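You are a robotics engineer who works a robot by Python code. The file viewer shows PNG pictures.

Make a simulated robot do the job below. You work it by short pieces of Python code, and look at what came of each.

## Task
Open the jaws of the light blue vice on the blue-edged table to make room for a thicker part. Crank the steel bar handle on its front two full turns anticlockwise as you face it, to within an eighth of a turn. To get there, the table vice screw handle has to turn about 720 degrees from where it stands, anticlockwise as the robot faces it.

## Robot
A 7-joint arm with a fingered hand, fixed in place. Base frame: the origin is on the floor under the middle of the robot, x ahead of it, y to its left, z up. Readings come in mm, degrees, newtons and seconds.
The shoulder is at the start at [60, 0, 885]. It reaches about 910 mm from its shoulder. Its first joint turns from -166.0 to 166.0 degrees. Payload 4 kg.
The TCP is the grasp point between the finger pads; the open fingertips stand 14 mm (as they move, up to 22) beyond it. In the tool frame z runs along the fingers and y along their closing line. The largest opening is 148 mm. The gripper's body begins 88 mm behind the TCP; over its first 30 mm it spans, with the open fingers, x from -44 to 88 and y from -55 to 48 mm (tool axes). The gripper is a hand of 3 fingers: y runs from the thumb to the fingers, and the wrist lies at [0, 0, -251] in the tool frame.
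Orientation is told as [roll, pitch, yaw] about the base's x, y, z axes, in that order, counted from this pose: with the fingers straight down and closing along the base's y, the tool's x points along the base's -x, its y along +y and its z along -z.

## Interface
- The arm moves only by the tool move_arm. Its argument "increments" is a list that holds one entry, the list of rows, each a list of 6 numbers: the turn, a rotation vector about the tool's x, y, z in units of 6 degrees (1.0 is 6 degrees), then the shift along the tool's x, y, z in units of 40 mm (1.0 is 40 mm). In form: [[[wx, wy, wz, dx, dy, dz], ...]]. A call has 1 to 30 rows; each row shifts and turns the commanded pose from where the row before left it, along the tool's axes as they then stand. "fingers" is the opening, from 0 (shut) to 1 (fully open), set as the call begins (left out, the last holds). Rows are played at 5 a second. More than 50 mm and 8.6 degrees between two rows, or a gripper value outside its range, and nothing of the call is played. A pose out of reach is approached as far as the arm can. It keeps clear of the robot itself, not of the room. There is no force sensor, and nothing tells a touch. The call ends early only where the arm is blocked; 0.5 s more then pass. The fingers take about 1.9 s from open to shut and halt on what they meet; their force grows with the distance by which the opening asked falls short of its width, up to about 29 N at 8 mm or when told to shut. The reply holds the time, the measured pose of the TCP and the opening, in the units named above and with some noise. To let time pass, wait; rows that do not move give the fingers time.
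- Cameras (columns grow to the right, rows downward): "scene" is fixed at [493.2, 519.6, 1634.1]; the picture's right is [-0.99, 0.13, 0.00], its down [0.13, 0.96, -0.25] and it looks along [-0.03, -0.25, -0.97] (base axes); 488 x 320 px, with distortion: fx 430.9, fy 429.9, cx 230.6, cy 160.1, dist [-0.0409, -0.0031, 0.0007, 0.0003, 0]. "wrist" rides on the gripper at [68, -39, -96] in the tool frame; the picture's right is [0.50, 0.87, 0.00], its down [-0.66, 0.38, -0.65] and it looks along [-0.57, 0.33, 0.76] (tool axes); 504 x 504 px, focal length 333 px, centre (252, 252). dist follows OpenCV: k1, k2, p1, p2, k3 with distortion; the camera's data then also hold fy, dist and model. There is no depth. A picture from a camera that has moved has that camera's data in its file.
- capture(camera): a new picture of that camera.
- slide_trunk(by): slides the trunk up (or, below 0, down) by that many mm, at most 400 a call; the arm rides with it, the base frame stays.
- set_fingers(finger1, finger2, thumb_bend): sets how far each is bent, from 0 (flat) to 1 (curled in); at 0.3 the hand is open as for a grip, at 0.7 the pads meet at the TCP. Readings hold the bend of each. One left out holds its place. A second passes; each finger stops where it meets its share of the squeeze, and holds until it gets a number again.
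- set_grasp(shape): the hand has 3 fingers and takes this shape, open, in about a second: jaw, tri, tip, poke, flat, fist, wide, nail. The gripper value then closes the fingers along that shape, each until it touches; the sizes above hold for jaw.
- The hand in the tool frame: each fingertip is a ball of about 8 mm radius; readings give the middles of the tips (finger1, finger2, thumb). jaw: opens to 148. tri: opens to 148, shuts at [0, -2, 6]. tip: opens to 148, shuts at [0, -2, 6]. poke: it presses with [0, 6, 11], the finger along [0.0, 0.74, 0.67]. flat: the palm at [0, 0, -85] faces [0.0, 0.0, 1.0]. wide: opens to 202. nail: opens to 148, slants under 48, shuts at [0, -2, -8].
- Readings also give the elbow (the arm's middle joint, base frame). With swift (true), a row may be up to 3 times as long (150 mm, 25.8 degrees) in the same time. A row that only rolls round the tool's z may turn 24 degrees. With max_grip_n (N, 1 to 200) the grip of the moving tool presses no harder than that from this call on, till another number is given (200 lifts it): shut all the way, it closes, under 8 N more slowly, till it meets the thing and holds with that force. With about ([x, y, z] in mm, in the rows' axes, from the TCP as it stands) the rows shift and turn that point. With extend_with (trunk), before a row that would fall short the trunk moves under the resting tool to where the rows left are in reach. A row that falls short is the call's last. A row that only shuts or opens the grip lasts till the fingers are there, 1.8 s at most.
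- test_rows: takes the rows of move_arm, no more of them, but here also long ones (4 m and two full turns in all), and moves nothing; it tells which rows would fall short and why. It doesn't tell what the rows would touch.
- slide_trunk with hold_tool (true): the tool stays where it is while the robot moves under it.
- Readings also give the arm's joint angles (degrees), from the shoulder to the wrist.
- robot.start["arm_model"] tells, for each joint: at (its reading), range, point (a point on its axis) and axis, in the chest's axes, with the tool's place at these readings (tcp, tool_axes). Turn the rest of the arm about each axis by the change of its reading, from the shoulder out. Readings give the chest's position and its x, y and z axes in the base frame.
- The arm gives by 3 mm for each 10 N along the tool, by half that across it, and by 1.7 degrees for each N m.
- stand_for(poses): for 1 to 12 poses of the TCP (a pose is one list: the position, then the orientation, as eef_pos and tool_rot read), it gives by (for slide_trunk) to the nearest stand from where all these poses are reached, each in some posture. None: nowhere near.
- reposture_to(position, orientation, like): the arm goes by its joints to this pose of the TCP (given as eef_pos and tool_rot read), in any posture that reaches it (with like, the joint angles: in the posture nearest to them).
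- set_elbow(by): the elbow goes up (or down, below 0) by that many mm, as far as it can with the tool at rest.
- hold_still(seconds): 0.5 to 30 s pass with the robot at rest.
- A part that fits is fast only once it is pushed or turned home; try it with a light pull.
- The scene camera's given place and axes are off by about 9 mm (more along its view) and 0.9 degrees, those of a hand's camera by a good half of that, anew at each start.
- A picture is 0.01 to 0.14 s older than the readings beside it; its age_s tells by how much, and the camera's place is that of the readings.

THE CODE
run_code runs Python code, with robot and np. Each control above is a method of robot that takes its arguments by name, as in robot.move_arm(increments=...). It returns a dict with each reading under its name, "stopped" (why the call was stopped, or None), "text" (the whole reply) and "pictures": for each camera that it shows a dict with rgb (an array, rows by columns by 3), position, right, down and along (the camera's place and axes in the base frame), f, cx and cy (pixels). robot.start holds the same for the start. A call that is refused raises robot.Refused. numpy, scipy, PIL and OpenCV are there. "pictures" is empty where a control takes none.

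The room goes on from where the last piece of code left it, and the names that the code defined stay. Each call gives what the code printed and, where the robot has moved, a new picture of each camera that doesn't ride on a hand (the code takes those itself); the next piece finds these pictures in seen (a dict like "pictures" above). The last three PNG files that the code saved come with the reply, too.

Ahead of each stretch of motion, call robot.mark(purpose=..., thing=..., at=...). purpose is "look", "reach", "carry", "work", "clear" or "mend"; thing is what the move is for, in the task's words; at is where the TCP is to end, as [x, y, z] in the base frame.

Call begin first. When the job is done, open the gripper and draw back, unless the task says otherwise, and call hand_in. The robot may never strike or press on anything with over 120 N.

Request:
begin()

```text
The code runs in /workdir/runs/start0.
time_s: 0.0
eef_pos: [435.8, 229.4, 1099.3]
tool_rot: [0.0, 0.1, 0.0]
width: 148.0
shape: jaw
bend: [0.3, 0.3, 0.3]
fingertips: [[70.5, 40.7, 6.3], [-71.2, 40.8, 5.8], [0.4, -82.3, 5.7]]
joint angles: [-26.1, 21.9, 9.6, 44.8, -3.9, 113.5, -56.5]
elbow: [200.2, 76.3, 1183.9]
trunk travel left (down, up): [-320.0, 270.0]
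chest position: [0.9, 0.5, 888.7]
chest axes: [[1.0, 0.0004, 0.0], [-0.0004, 1.0, -0.0001], [0.0, 0.0001, 1.0]]
at 0 s; pictures: scene
```

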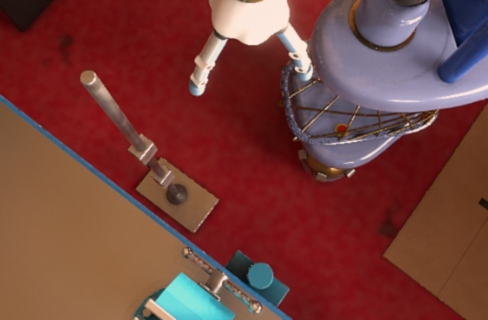

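```python
from PIL import Image
import json
print({k:v for k,v in robot.start.items() if k not in('pictures',)})
s=robot.capture(camera="scene"); w=robot.capture(camera="wrist")
print(s.keys())
for r in (s,w):
    for k,p in r['pictures'].items():
        print(k,{a:b for a,b in p.items() if a!='rgb'})
S=s['pictures']['scene']; W=w['pictures']['wrist']
Image.fromarray(S['rgb']).resize((1464,960),Image.LANCZOS).save('s.png')
Image.fromarray(S['rgb']).crop((120,210,320,320)).resize((1400,770),Image.LANCZOS).save('s2.png')
Image.fromarray(W['rgb']).resize((1008,1008),Image.LANCZOS).save('w.png')
```

```text
{'stopped': None, 'text': 'time_s: 0.0\neef_pos: [435.8, 229.4, 1099.3]\ntool_rot: [0.0, 0.1, 0.0]\nwidth: 148.0\nshape: jaw\nbend: [0.3, 0.3, 0.3]\nfingertips: [[70.5, 40.7, 6.3], [-71.2, 40.8, 5.8], [0.4, -82.3, 5.7]]\njoint angles: [-26.1, 21.9, 9.6, 44.8, -3.9, 113.5, -56.5]\nelbow: [200.2, 76.3, 1183.9]\ntrunk travel left (down, up): [-320.0, 270.0]\nchest position: [0.9, 0.5, 888.7]\nchest axes: [[1.0, 0.0004, 0.0], [-0.0004, 1.0, -0.0001], [0.0, 0.0001, 1.0]]', 'time_s': 0.0, 'eef_pos': [435.8, 229.4, 1099.3], 'tool_rot': [0.0, 0.1, 0.0], 'width': 148.0, 'shape': 'jaw', 'bend': [0.3, 0.3, 0.3], 'fingertips': [[70.5, 40.7, 6.3], [-71.2, 40.8, 5.8], [0.4, -82.3, 5.7]], 'joint angles': [-26.1, 21.9, 9.6, 44.8, -3.9, 113.5, -56.5], 'elbow': [200.2, 76.3, 1183.9], 'trunk travel left (down, up)': [-320.0, 270.0], 'chest position': [0.9, 0.5, 888.7], 'chest axes': [[1.0, 0.0004, 0.0], [-0.0004, 1.0, -0.0001], [0.0, 0.0001, 1.0]], 'arm_model': {'at': [-26.11, 21.88, 9.6, 44.81, -3.89, 113.55, -56.54], 'range': [[-164.0, 164.0], [-84.0, 118.0], [-147.0, 147.0], [2.0, 147.0], [-164.0, 164.0], [-115.0, 115.0], [-172.0, 172.0]], 'point': [[60.0, -0.1, -165.7], [60.0, -0.1, -3.8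], [93.7, 16.4, 89.9], [199.9, 75.2, 295.2], [268.3, 117.5, 369.9], [436.4, 228.7, 457.8], [436.4, 228.7, 387.8]], 'axis': [[0.0, 0.0001, -1.0], [-0.4401, 0.898, 0.0001], [0.3346, 0.1639, 0.928], [-0.5729, 0.8172, 0.0623], [0.7646, 0.5056, 0.3995], [-0.5516, 0.8341, 0.0], [0.0, 0.0, -1.0]], 'slides': [False, False, False, False, False, False, False], 'tcp': [436.4, 228.7, 207.1], 'tool_axes': [[-1.0, -0.0003, 0.0], [-0.0003, 1.0, 0.0], [0.0, 0.0, -1.0]]}}
dict_keys(['stopped', 'text', 'taken', 'pictures'])
scene {'position': array([ 493.2,  519.6, 1634.1]), 'right': array([-0.9909,  0.1344,  0.    ]), 'down': array([ 0.1302,  0.9598, -0.2485]), 'along': array([-0.0334, -0.2462, -0.9686]), 'f': 430.9, 'cx': 230.6, 'cy': 160.1, 'fy': 429.9, 'dist': array([-0.0409, -0.0031,  0.0007,  0.0003,  0.    ]), 'model': 'radial', 'age_s': 0.053}
wrist {'position': array([ 369.3,  191.8, 1195.1]), 'right': array([-5.002e-01,  8.659e-01,  3.000e-04]), 'down': array([0.6556, 0.3785, 0.6535]), 'along': array([ 0.5657,  0.327 , -0.757 ]), 'f': 333.3, 'cx': 252.0, 'cy': 252.0, 'age_s': 0.042}
at 0 s; pictures: s.png, s2.png, w.png
```

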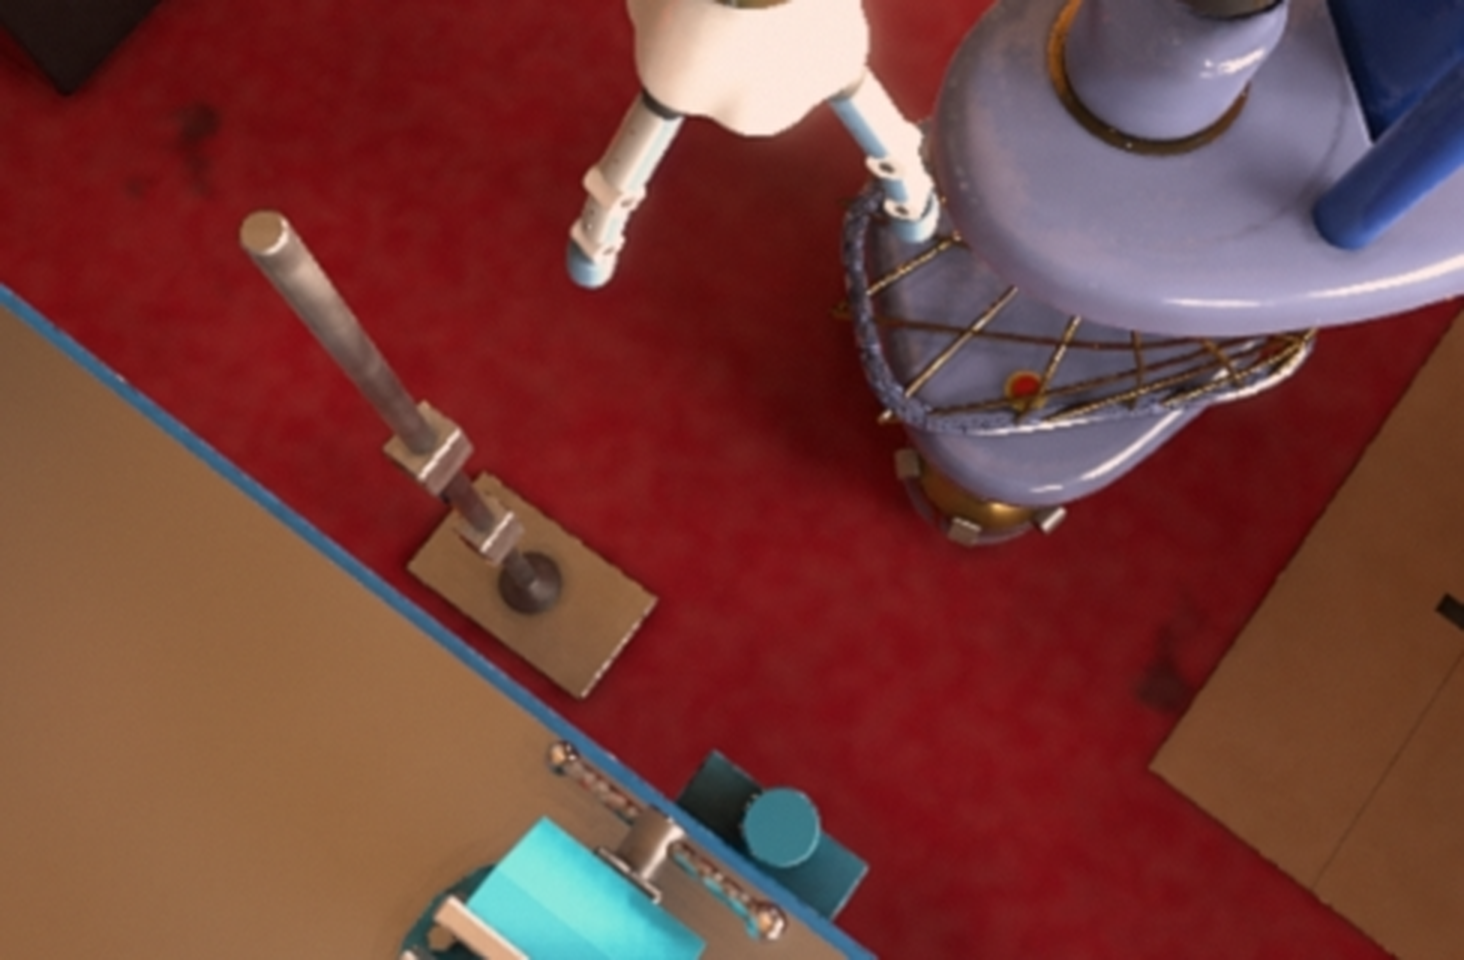

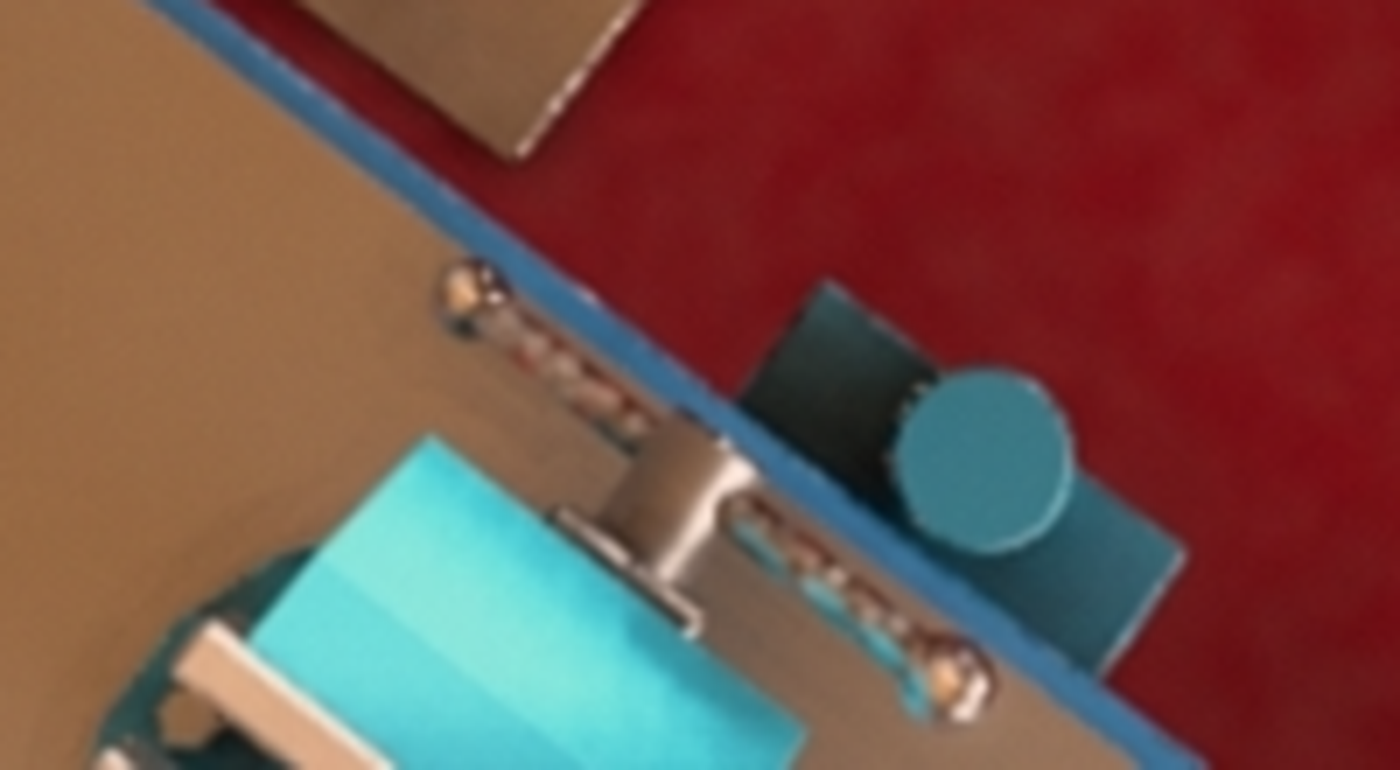

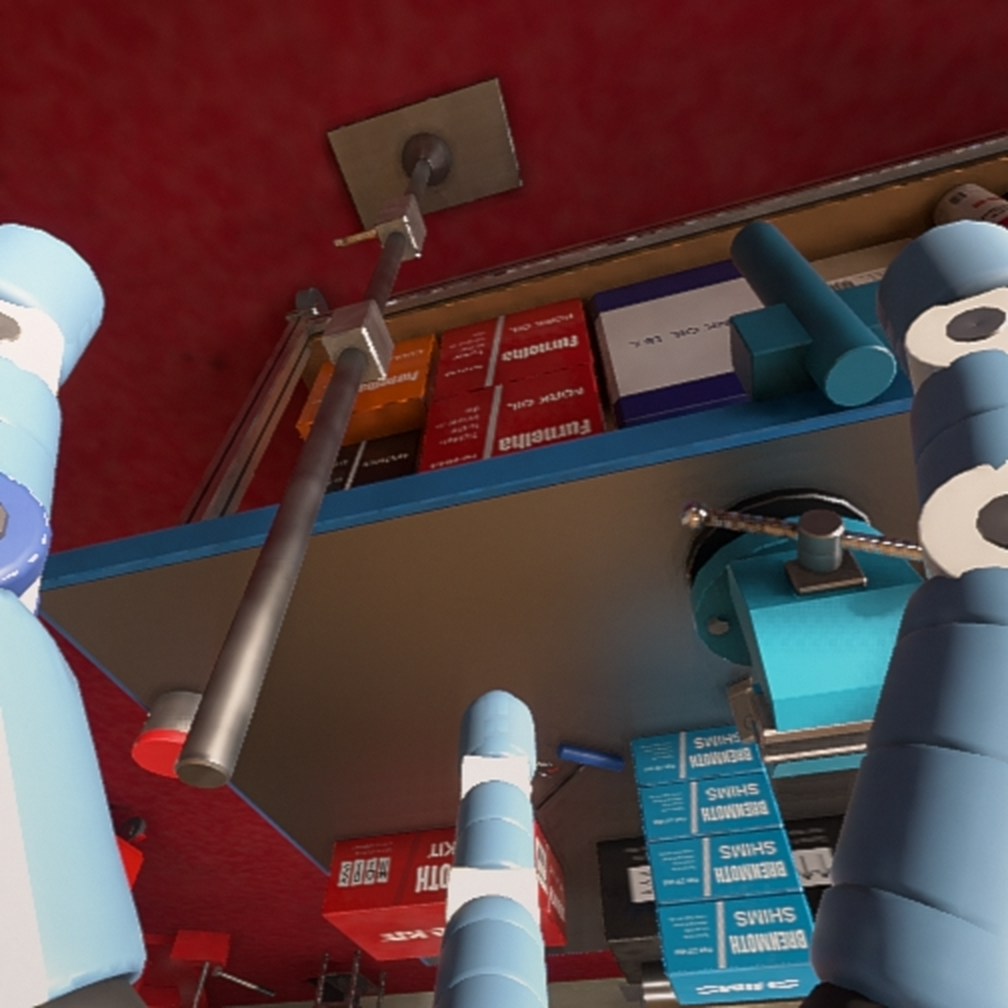

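```python
import cv2
from scipy.spatial.transform import Rotation as Rot
np.set_printoptions(precision=2,suppress=True,linewidth=150)
def ray(P,u,v):
    fy=P.get('fy',P['f'])
    if 'dist' in P:
        K=np.array([[P['f'],0,P['cx']],[0,fy,P['cy']],[0,0,1.]])
        x,y=cv2.undistortPoints(np.array([[[u,v]]],float),K,np.array(P['dist'],float))[0,0]
    else: x,y=(u-P['cx'])/P['f'],(v-P['cy'])/fy
    d=np.array(P['along'])+x*np.array(P['right'])+y*np.array(P['down'])
    return np.array(P['position'],float),d/np.linalg.norm(d)
def proj(P,X):
    d=np.array(X,float)-P['position']; z=d@P['along']; x=d@P['right']/z; y=d@P['down']/z
    if 'dist' in P:
        k1,k2,p1,p2,k3=P['dist']; r=x*x+y*y; g=1+k1*r+k2*r*r+k3*r**3
        x,y=x*g+2*p1*x*y+p2*(r+2*x*x), y*g+p1*(r+2*y*y)+2*p2*x*y
    return np.array([P['cx']+P['f']*x,P['cy']+P.get('fy',P['f'])*y])
def tri(*rays):
    A=np.zeros((3,3));b=np.zeros(3)
    for o,d in rays:
        M=np.eye(3)-np.outer(d,d);A+=M;b+=M@o
    X=np.linalg.solve(A,b)
    return X,[float(np.round(np.linalg.norm(np.cross(X-o,d)),1)) for o,d in rays]
def onz(P,u,v,z):
    o,d=ray(P,u,v); return o+d*(z-o[2])/d[2]
def crop(P,box,k,name,marks=()):
    from PIL import ImageDraw
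    im=Image.fromarray(P['rgb']).crop(box).resize(((box[2]-box[0])*k,(box[3]-box[1])*k),Image.BICUBIC)
    d=ImageDraw.Draw(im)
    for X in marks:
        u,v=proj(P,X); u=(u+.5-box[0])*k; v=(v+.5-box[1])*k
        d.line([u-6,v,u+6,v],fill=(0,255,0)); d.line([u,v-6,u,v+6],fill=(0,255,0))
    im.save(name)
print('ball1',tri(ray(S,187,251.6),ray(W,347,257.8)))
print('post top',tri(ray(S,260,275.3),ray(W,429.5,187)))
print('rod top',tri(ray(S,88,77.5),ray(W,101,386)))
print('plate c',tri(ray(S,136,188.5),ray(W,180.5,116)),tri(ray(S,218.7,199.5),ray(W,248.7,39)))
crop(W,(320,220,480,400),7,'w2.png')
crop(W,(340,90,480,230),7,'w3.png')
```

```text
ball1 (array([572.56, 473.41, 836.68]), [6.1, 6.1])
post top (array([444.67, 534.8 , 773.56]), [6.8, 6.8])
rod top (array([ 664.82,  217.78, 1055.43]), [2.0, 2.0])
plate c (array([800.84, 182.23,  91.87]), [6.9, 6.9]) (array([506.81, 265.82,  95.45]), [5.1, 5.1])
at 0 s; pictures: w2.png, w3.png
```

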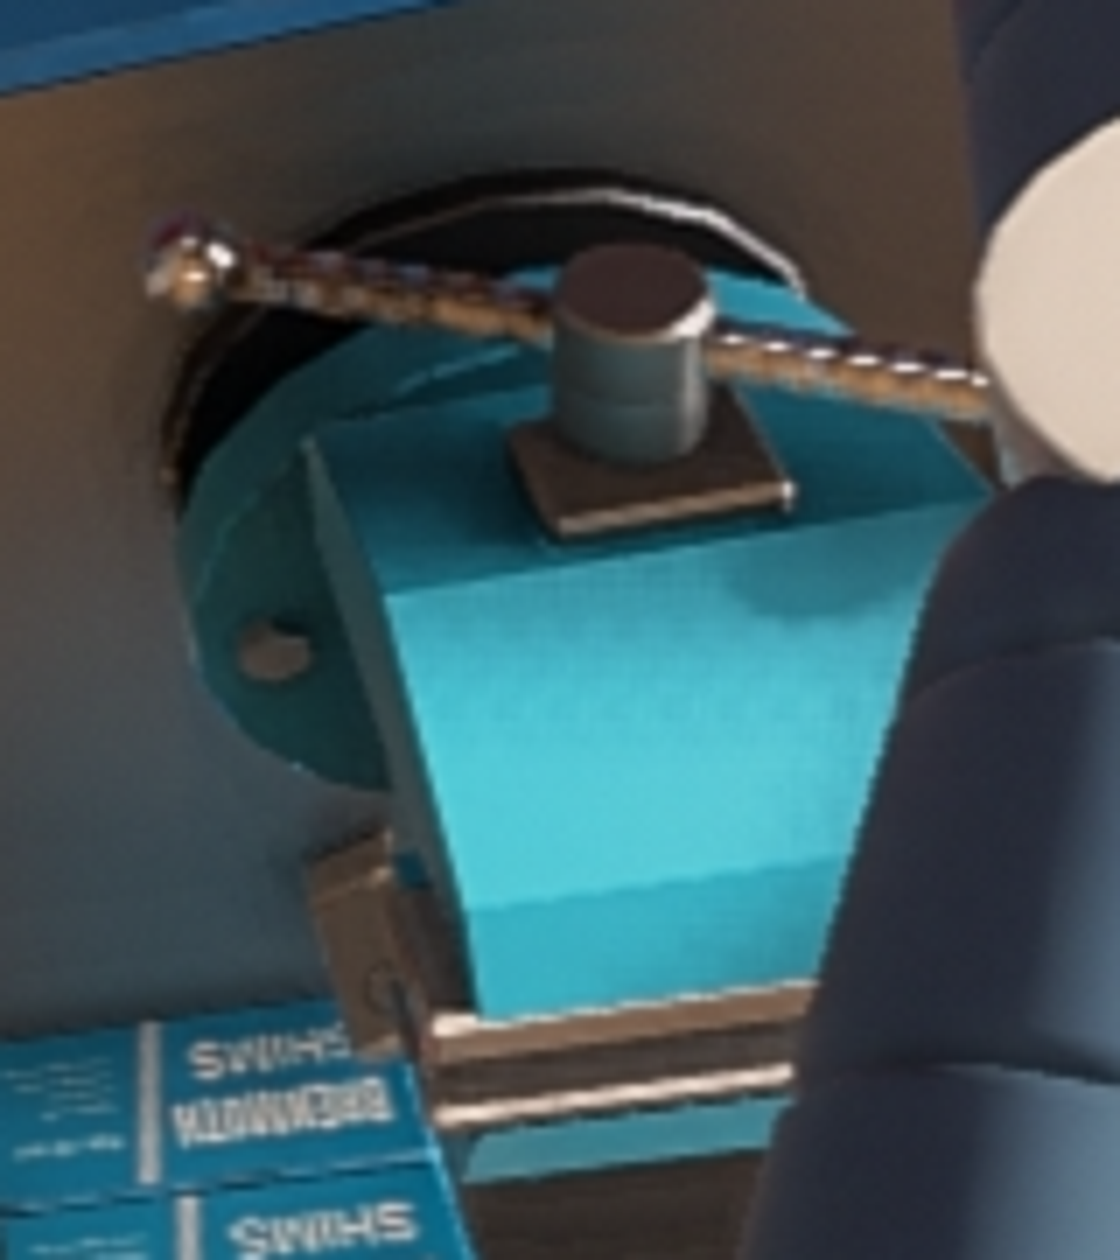

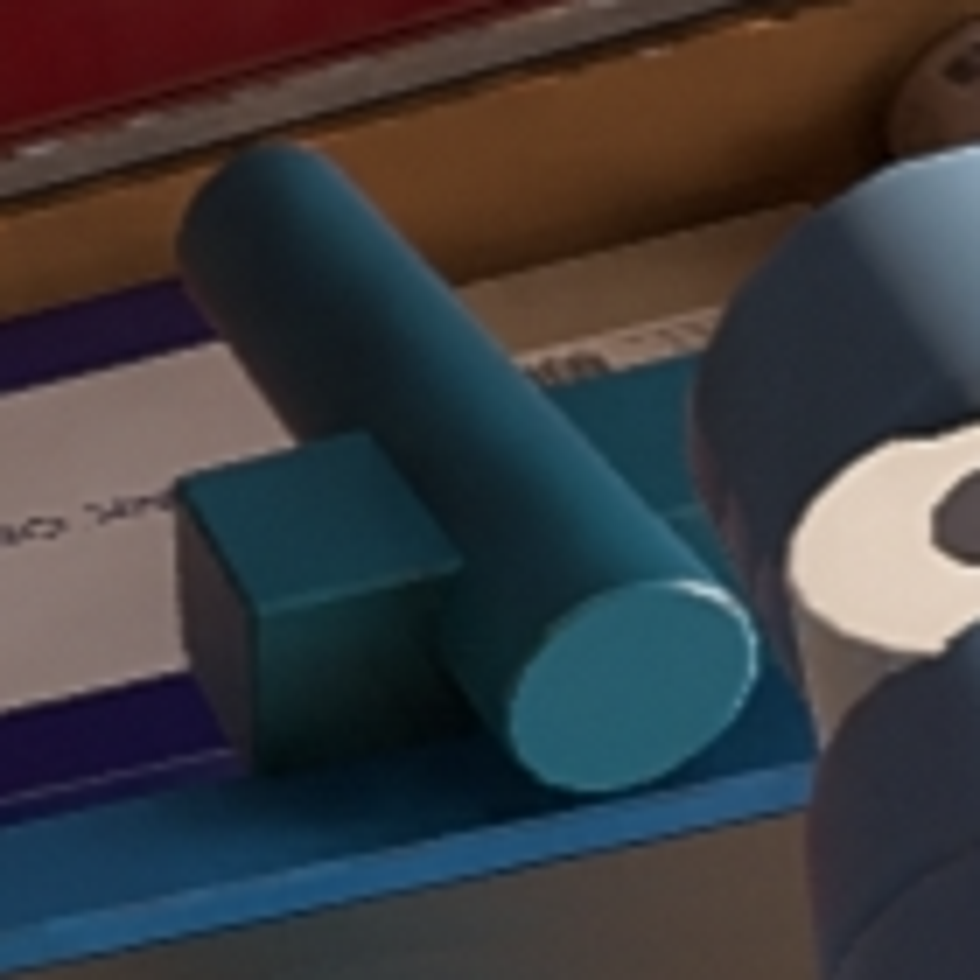

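```python
R0=np.diag([-1.,1,-1])
def Rof(rpy): return Rot.from_euler('xyz',rpy,degrees=True).as_matrix()@R0
def rpyof(R): return Rot.from_matrix(R@R0.T).as_euler('xyz',degrees=True)
st=robot.start
Rt=Rof(st['tool_rot']); pt=np.array(st['eef_pos'])
tips=[pt+Rt@np.array(t) for t in st['fingertips']]
print(tips,[proj(S,t) for t in tips],[proj(W,t) for t in tips])
crop(S,(170,0,330,110),8,'a.png',tips)
crop(W,(0,0,504,504),2,'b.png',tips)
for z in (720,740,760,780):
    a=onz(S,0,96,z);b=onz(S,292,319,z);c=onz(W,25,293,z);d=onz(W,454,204,z)
    print(z,a,b,np.degrees(np.arctan2(*(b-a)[[1,0]])),c,d,np.degrees(np.arctan2(*(d-c)[[1,0]])))
wc=lambda u,v:(320+u/7-.5,220+v/7-.5)
sc=lambda u,v:(120+u/7-.5,210+v/7-.5)
pairs={'ball1':((472,295),(190,260)),'hubface':((715,450),(632,292)),'jawcornerL':((430,435),(385,597)),'jawcornerR':((808,733),(995,497)),'jawL2':((322,560),(468,912)),'jawL3':((248,640),(480,1020)),'bolt':((188,718),(275,650)),'plateR':((697,632),(790,490)),'plateL':((560,512),(562,528))}
for k,(a,b) in pairs.items(): print(k,tri(ray(S,*sc(*a)),ray(W,*wc(*b))))
```

```text
[array([ 365.29,  270.1 , 1093.12]), array([ 506.99,  270.2 , 1093.38]), array([ 435.39,  147.1 , 1093.6 ])] [array([298.52,  71.67]), array([195.9 ,  84.37]), array([235.63,   0.43])] [array([483.33, 120.6 ]), array([250.12, 350.71]), array([ 11.76, 118.42])]
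720 [969.13  63.54 720.  ] [383.78 631.47 720.  ] 135.86484531289503 [1062.15   40.05  720.  ] [463.17 636.94 720.  ] 135.0998771325411
740 [958.71  73.51 740.  ] [386.18 629.02 740.  ] 135.86484531289503 [1032.98   46.44  740.  ] [459.22 618.2  740.  ] 135.0998771325411
760 [948.3   83.49 760.  ] [388.57 626.57 760.  ] 135.86484531289503 [1003.82   52.83  760.  ] [455.27 599.47 760.  ] 135.0998771325411
780 [937.89  93.47 780.  ] [390.97 624.13 780.  ] 135.864845312895 [974.65  59.22 780.  ] [451.32 580.73 780.  ] 135.0998771325411
ball1 (array([572.78, 473.43, 834.07]), [6.0, 6.0])
hubface (array([515.09, 520.98, 872.17]), [6.4, 6.4])
jawcornerL (array([579.79, 508.08, 904.25]), [6.1, 6.1])
jawcornerR (array([502.48, 586.59, 903.42]), [7.3, 7.3])
jawL2 (array([601.13, 531.43, 952.98]), [6.8, 6.8])
jawL3 (array([616.79, 545.66, 962.62]), [6.6, 6.6])
bolt (array([654.65, 568.02, 840.4 ]), [6.1, 6.1])
plateR (array([524.52, 561.37, 895.95]), [6.8, 6.8])
plateL (array([552.49, 529.78, 898.04]), [6.4, 6.4])
at 0 s; pictures: a.png, b.png
```

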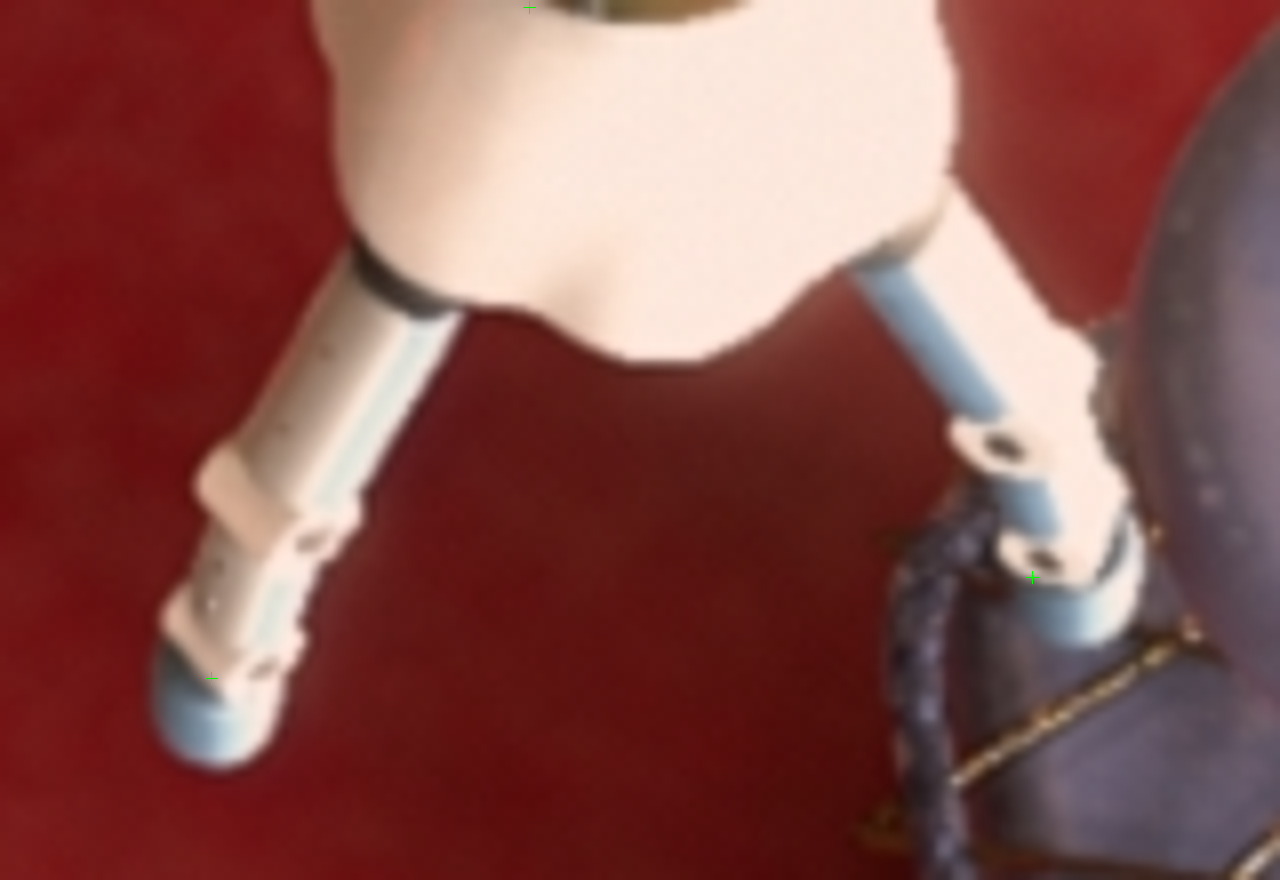

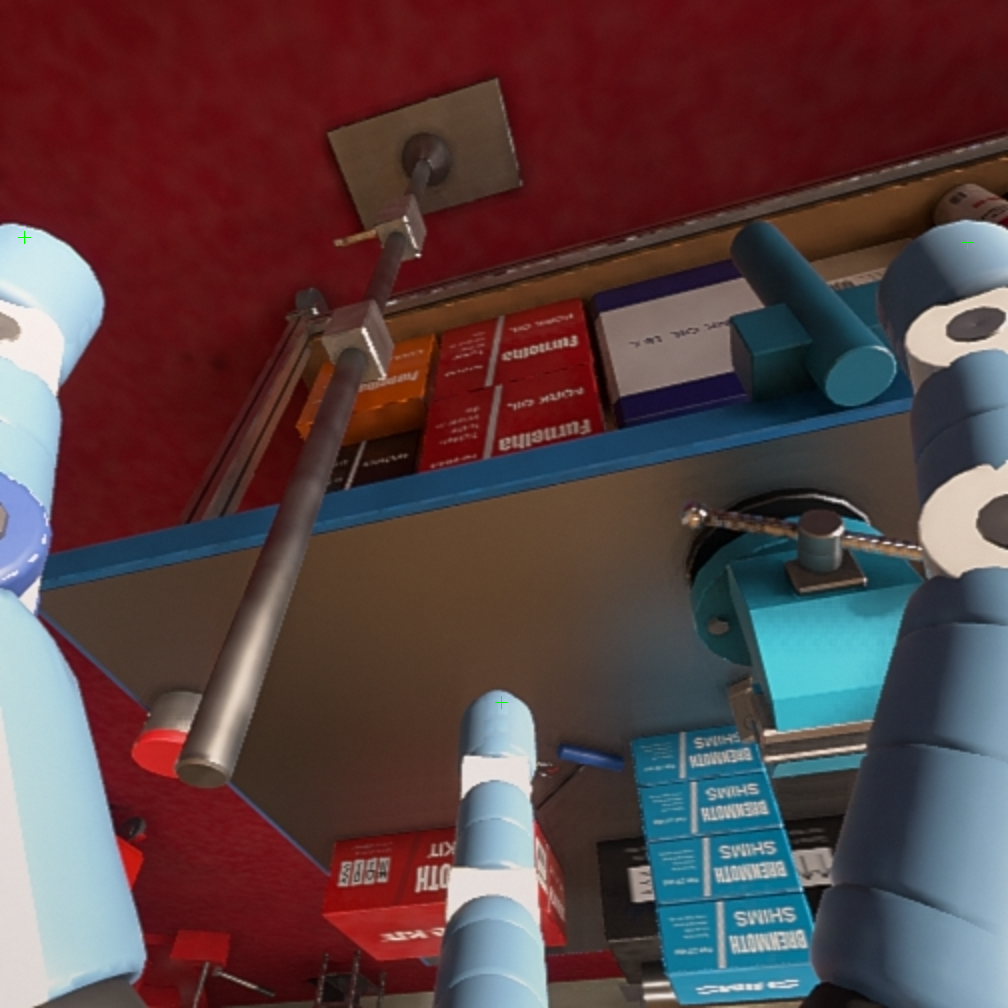

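```python
robot.mark(purpose="reach",thing="steel bar handle of the light blue vice",at=[505,555,920])
r=robot.set_grasp(shape="poke"); print(r['text'])
W1=robot.capture(camera="wrist")['pictures']['wrist']; S1=robot.capture(camera="scene")['pictures']['scene']
Rt=Rof(r['tool_rot']); pt=np.array(r['eef_pos'])
tips=[pt+Rt@np.array(t) for t in r['fingertips']]
crop(S1,(170,0,330,110),6,'a.png',tips)
crop(W1,(0,0,504,504),2,'b.png',tips)
```

```text
time_s: 1.6
eef_pos: [436.4, 228.5, 1102.6]
tool_rot: [0.0, 0.1, 0.0]
width: 0.0
shape: poke
bend: [0.77, 0.78, 0.94]
fingertips: [[14.9, 9.7, -29.6], [-15.4, 8.2, -30.2], [0.2, 1.5, 5.6]]
joint angles: [-26.2, 22.2, 9.6, 43.8, -4.0, 114.3, -56.6]
elbow: [201.8, 76.3, 1183.7]
trunk travel left (down, up): [-320.0, 270.0]
chest position: [0.9, 0.5, 888.7]
chest axes: [[1.0, 0.0, -0.0001], [0.0, 1.0, -0.0001], [0.0001, 0.0001, 1.0]]
at 2 s; pictures: scene, a.png, b.png
```

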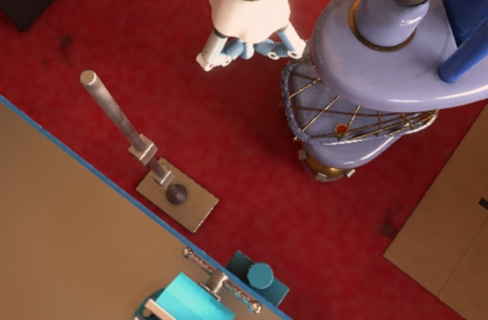

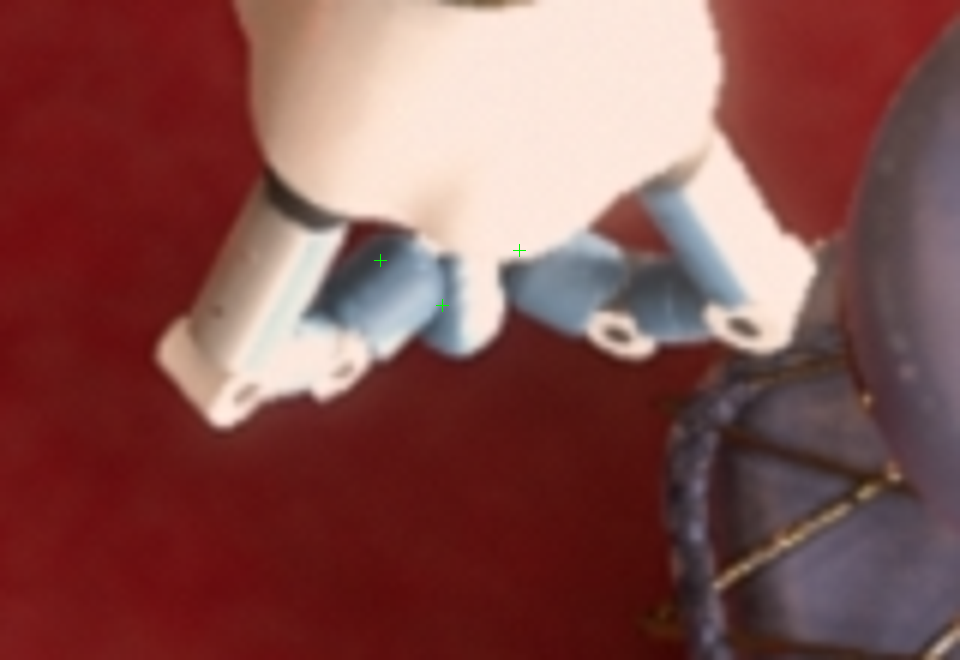

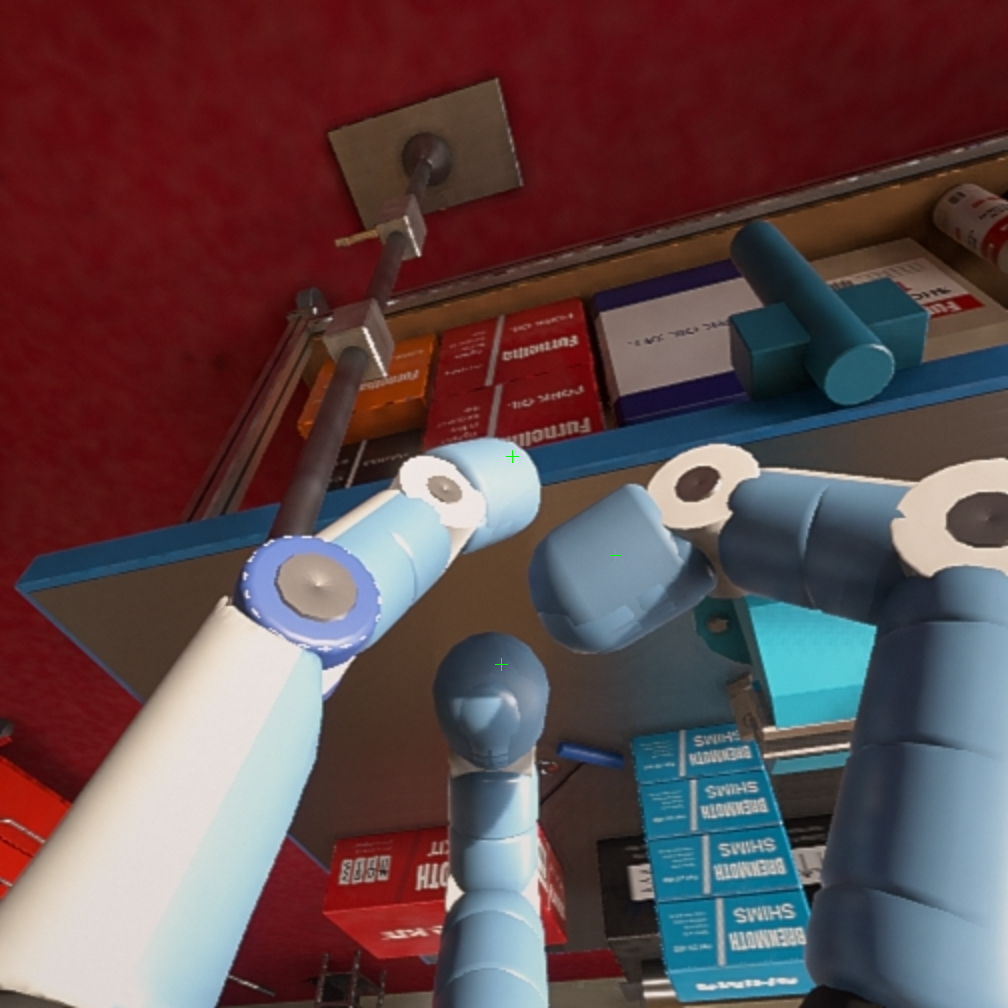

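```python
def toolray(P,r,u,v):
    o,d=ray(P,u,v); R=Rof(r['tool_rot']); return R.T@(o-np.array(r['eef_pos'])),R.T@d
def onplane(od,n,c):
    o,d=od; n=np.array(n,float); return o+d*(c-o@n)/(d@n)
n1=np.array([.5,-.866,0]); e1=np.array([.866,.5,0])
for nm,(u,v) in {'th DIP':(445,489),'th PIP':(316,585)}.items():
    print(nm,[onplane(toolray(W1,r,u/2-.5,v/2-.5),[1,0,0],c) for c in (7,10)])
for nm,(u,v) in {'f1 DIP':(699,483),'f1 PIP':(985,520)}.items():
    for c in (7,10):
        X=onplane(toolray(W1,r,u/2-.5,v/2-.5),n1,c); print(nm,X,X@e1)
for nm,(u,v) in {'th tip':(535,465),'th top':(490,438),'th bot':(490,545),'th back':(410,460),'PIPout':(250,560),'PIPin':(370,640)}.items():
    print(nm,onplane(toolray(W1,r,u/2-.5,v/2-.5),[1,0,0],0))
a=np.array([np.cos(np.radians(45.5)),np.sin(np.radians(45.5)),0]); up=np.array([0,0,1.]); l=np.cross(a,up)
def Rpitch(p,yaw=0,roll=0):
    p=np.radians(p); z=a*np.cos(p)-up*np.sin(p); y=a*np.sin(p)+up*np.cos(p)
    R=np.column_stack([np.cross(y,z),y,z])
    return Rot.from_rotvec(up*np.radians(yaw)).as_matrix()@Rot.from_rotvec(a*np.radians(roll)).as_matrix()@R
print(l,Rpitch(25),rpyof(Rpitch(25)))
```

```text
th DIP [array([  7.  , -14.43, -20.91]), array([ 10.  , -15.64, -24.79])]
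th PIP [array([  7.  , -28.7 , -46.56]), array([ 10.  , -29.18, -49.14])]
f1 DIP [ 31.88  10.33 -30.71] 32.77523810443262
f1 DIP [ 33.62   7.86 -34.09] 33.04753098400599
f1 PIP [ 52.26  22.09 -50.71] 56.29838067091265
f1 PIP [ 52.96  19.03 -53.07] 55.37968533363991
th tip [0.   6.72 6.67]
th top [ 0.   -3.45  8.59]
th bot [  0.    -2.84 -20.67]
th back [  0.   -18.4   -8.39]
PIPout [  0.   -36.02 -40.31]
PIPin [  0.   -19.36 -45.95]
[ 0.71 -0.7   0.  ] [[-0.71  0.3   0.64]
 [ 0.7   0.3   0.65]
 [ 0.    0.91 -0.42]] [ 65.    0.  -44.5]
at 2 s; pictures: none, as the robot has not moved
```

```python
from scipy.spatial.transform import Slerp
def rows_for(p0,R0_,poses):
    rows=[];p=np.array(p0,float);R=R0_
    for q,Q in poses:
        rows.append([*(Rot.from_matrix(R.T@Q).as_rotvec(degrees=True)/6),*(R.T@(q-p)/40)]);p,R=np.array(q,float),Q
    return [[float(x) for x in r_] for r_ in rows]
def bez(pts,t):
    pts=[np.array(p,float) for p in pts]
    while len(pts)>1: pts=[(1-t)*p+t*q for p,q in zip(pts[:-1],pts[1:])]
    return pts[0]
def ease(t): return .5*t+.5*(3*t*t-2*t**3)
H=np.array([520,527,872.]); RW=Rpitch(18)
def circ(th,Rr=56,d=0): return H+Rr*(np.cos(np.radians(th))*l+np.sin(np.radians(th))*up)+d*a
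pc=np.array(r['eef_pos']);Rc=Rof(r['tool_rot'])
P0=circ(118,56,-95)
sl=Slerp([0,1],Rot.from_matrix([Rc,RW])); N=15
path=[(bez([pc,P0-70*a+30*up,P0],ease(i/N)),sl(ease(i/N)).as_matrix()) for i in range(1,N+1)]
rows=rows_for(pc,Rc,path); print(np.abs(np.linalg.norm(np.array(rows)[:,:3],axis=1)).max()*6,np.linalg.norm(np.array(rows)[:,3:],axis=1).max()*40,P0)
full=path+[(circ(118),RW)]+[(circ(118+30*i),RW) for i in range(1,13)]
print(robot.test_rows(increments=[rows_for(pc,Rc,full)])['text'])
```

```text
6.91587645561208 30.39494432744972 [434.66 477.67 921.45]
every row is in reach
fingertips at the last pose, as now bent (base frame): [[472.0, 538.0, 935.0], [494.0, 517.0, 935.0], [505.0, 550.0, 917.0]]
at 2 s; pictures: scene
```

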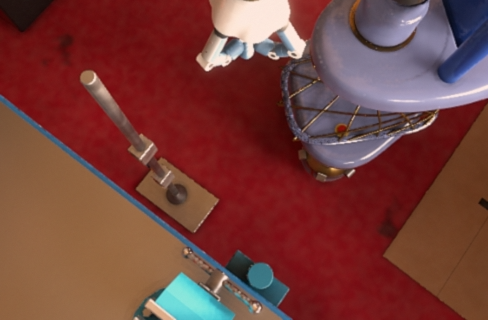

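```python
robot.mark(purpose="reach",thing="steel bar handle of the light blue vice",at=[float(x) for x in P0])
r2=robot.move_arm(increments=[rows]); print(r2['text'])
cmd=(P0.copy(),RW.copy())
W2=robot.capture(camera="wrist")['pictures']['wrist']; S2=robot.capture(camera="scene")['pictures']['scene']
crop(W2,(0,0,504,504),2,'b.png',[H,circ(-26,84),circ(154,84)])
crop(S2,(140,170,340,320),6,'a.png',[H,circ(-26,84),circ(154,84)])
print(P0,rpyof(RW))
```

```text
time_s: 5.9
eef_pos: [433.6, 477.9, 915.7]
tool_rot: [71.9, -0.1, -44.3]
width: 0.0
shape: poke
bend: [0.78, 0.78, 0.9]
fingertips: [[15.7, 9.2, -33.7], [-16.1, 10.0, -31.9], [0.4, -0.4, 6.1]]
joint angles: [-74.7, 15.9, -21.2, 121.8, 13.3, -28.2, -3.8]
elbow: [105.0, 114.9, 1199.4]
joints allow a turn about the tool's z of: [310.0, -170.0]
trunk travel left (down, up): [-320.0, 270.0]
chest position: [0.9, 0.6, 889.2]
chest axes: [[1.0, 0.0, 0.0], [0.0, 1.0, -0.0002], [0.0, 0.0002, 1.0]]
[434.66 477.67 921.45] [ 72.    0.  -44.5]
at 6 s; pictures: scene, b.png, a.png
```

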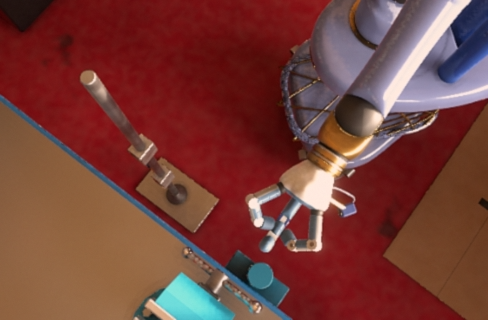

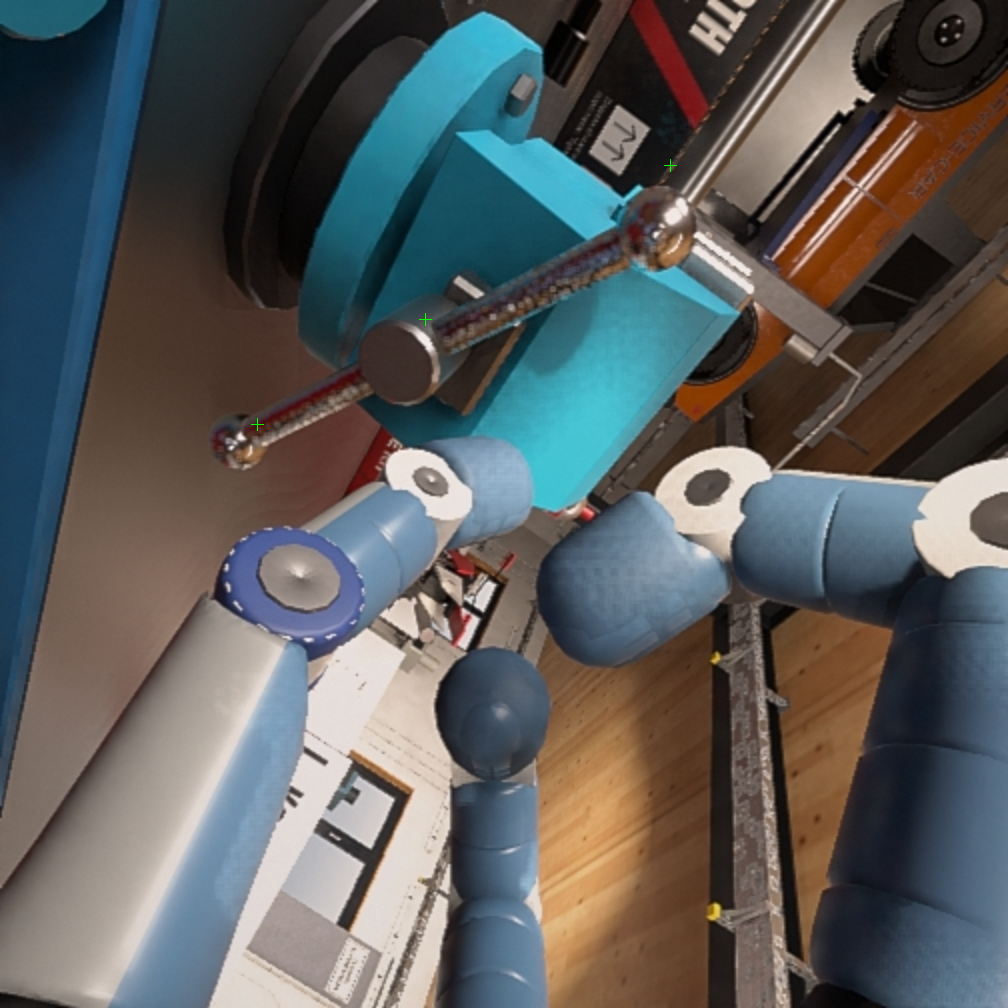

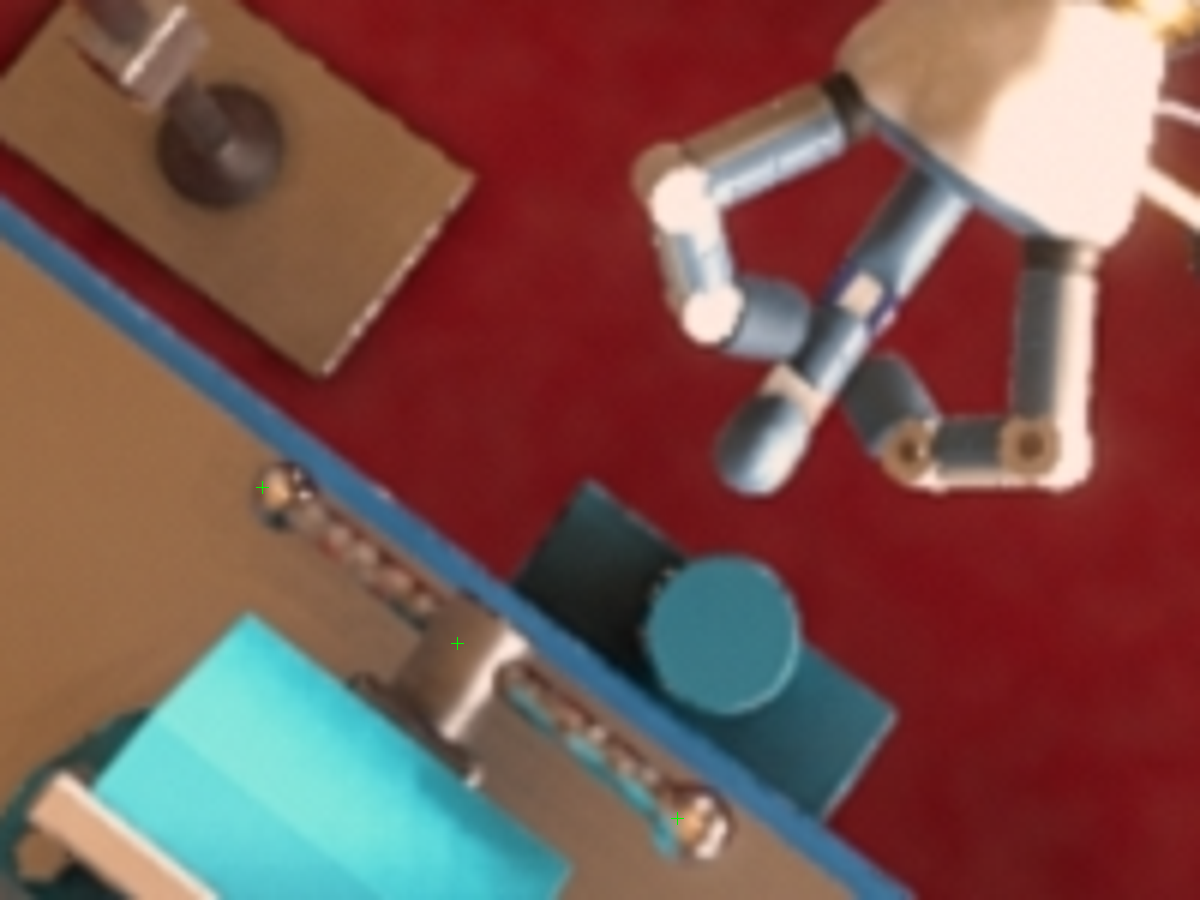

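```python
crop(W2,(90,0,390,270),4,'a.png')
crop(W2,(95,130,275,250),7,'b.png')
def avg(cam,n=6):
    Ps=[robot.capture(camera=cam)['pictures'][cam] for _ in range(n)]
    P=dict(Ps[-1]); P['rgb']=np.mean([p['rgb'] for p in Ps],0).round().astype(np.uint8)
    for k in('position','right','down','along'): P[k]=np.mean([p[k] for p in Ps],0)
    return P
S2=avg('scene'); W2b=avg('wrist'); print(W2['position'],W2b['position'],W2['along'],W2b['along'])
Rt=Rof(r2['tool_rot']); pt=np.array(r2['eef_pos']); tips2=[pt+Rt@np.array(t) for t in r2['fingertips']]
crop(S2,(170,200,310,320),10,'c.png',tips2)
```

```text
[314.7 451.6 910.1] [314.7 451.6 910.1] [0.98 0.19 0.08] [0.98 0.19 0.08]
at 6 s; pictures: a.png, b.png, c.png
```

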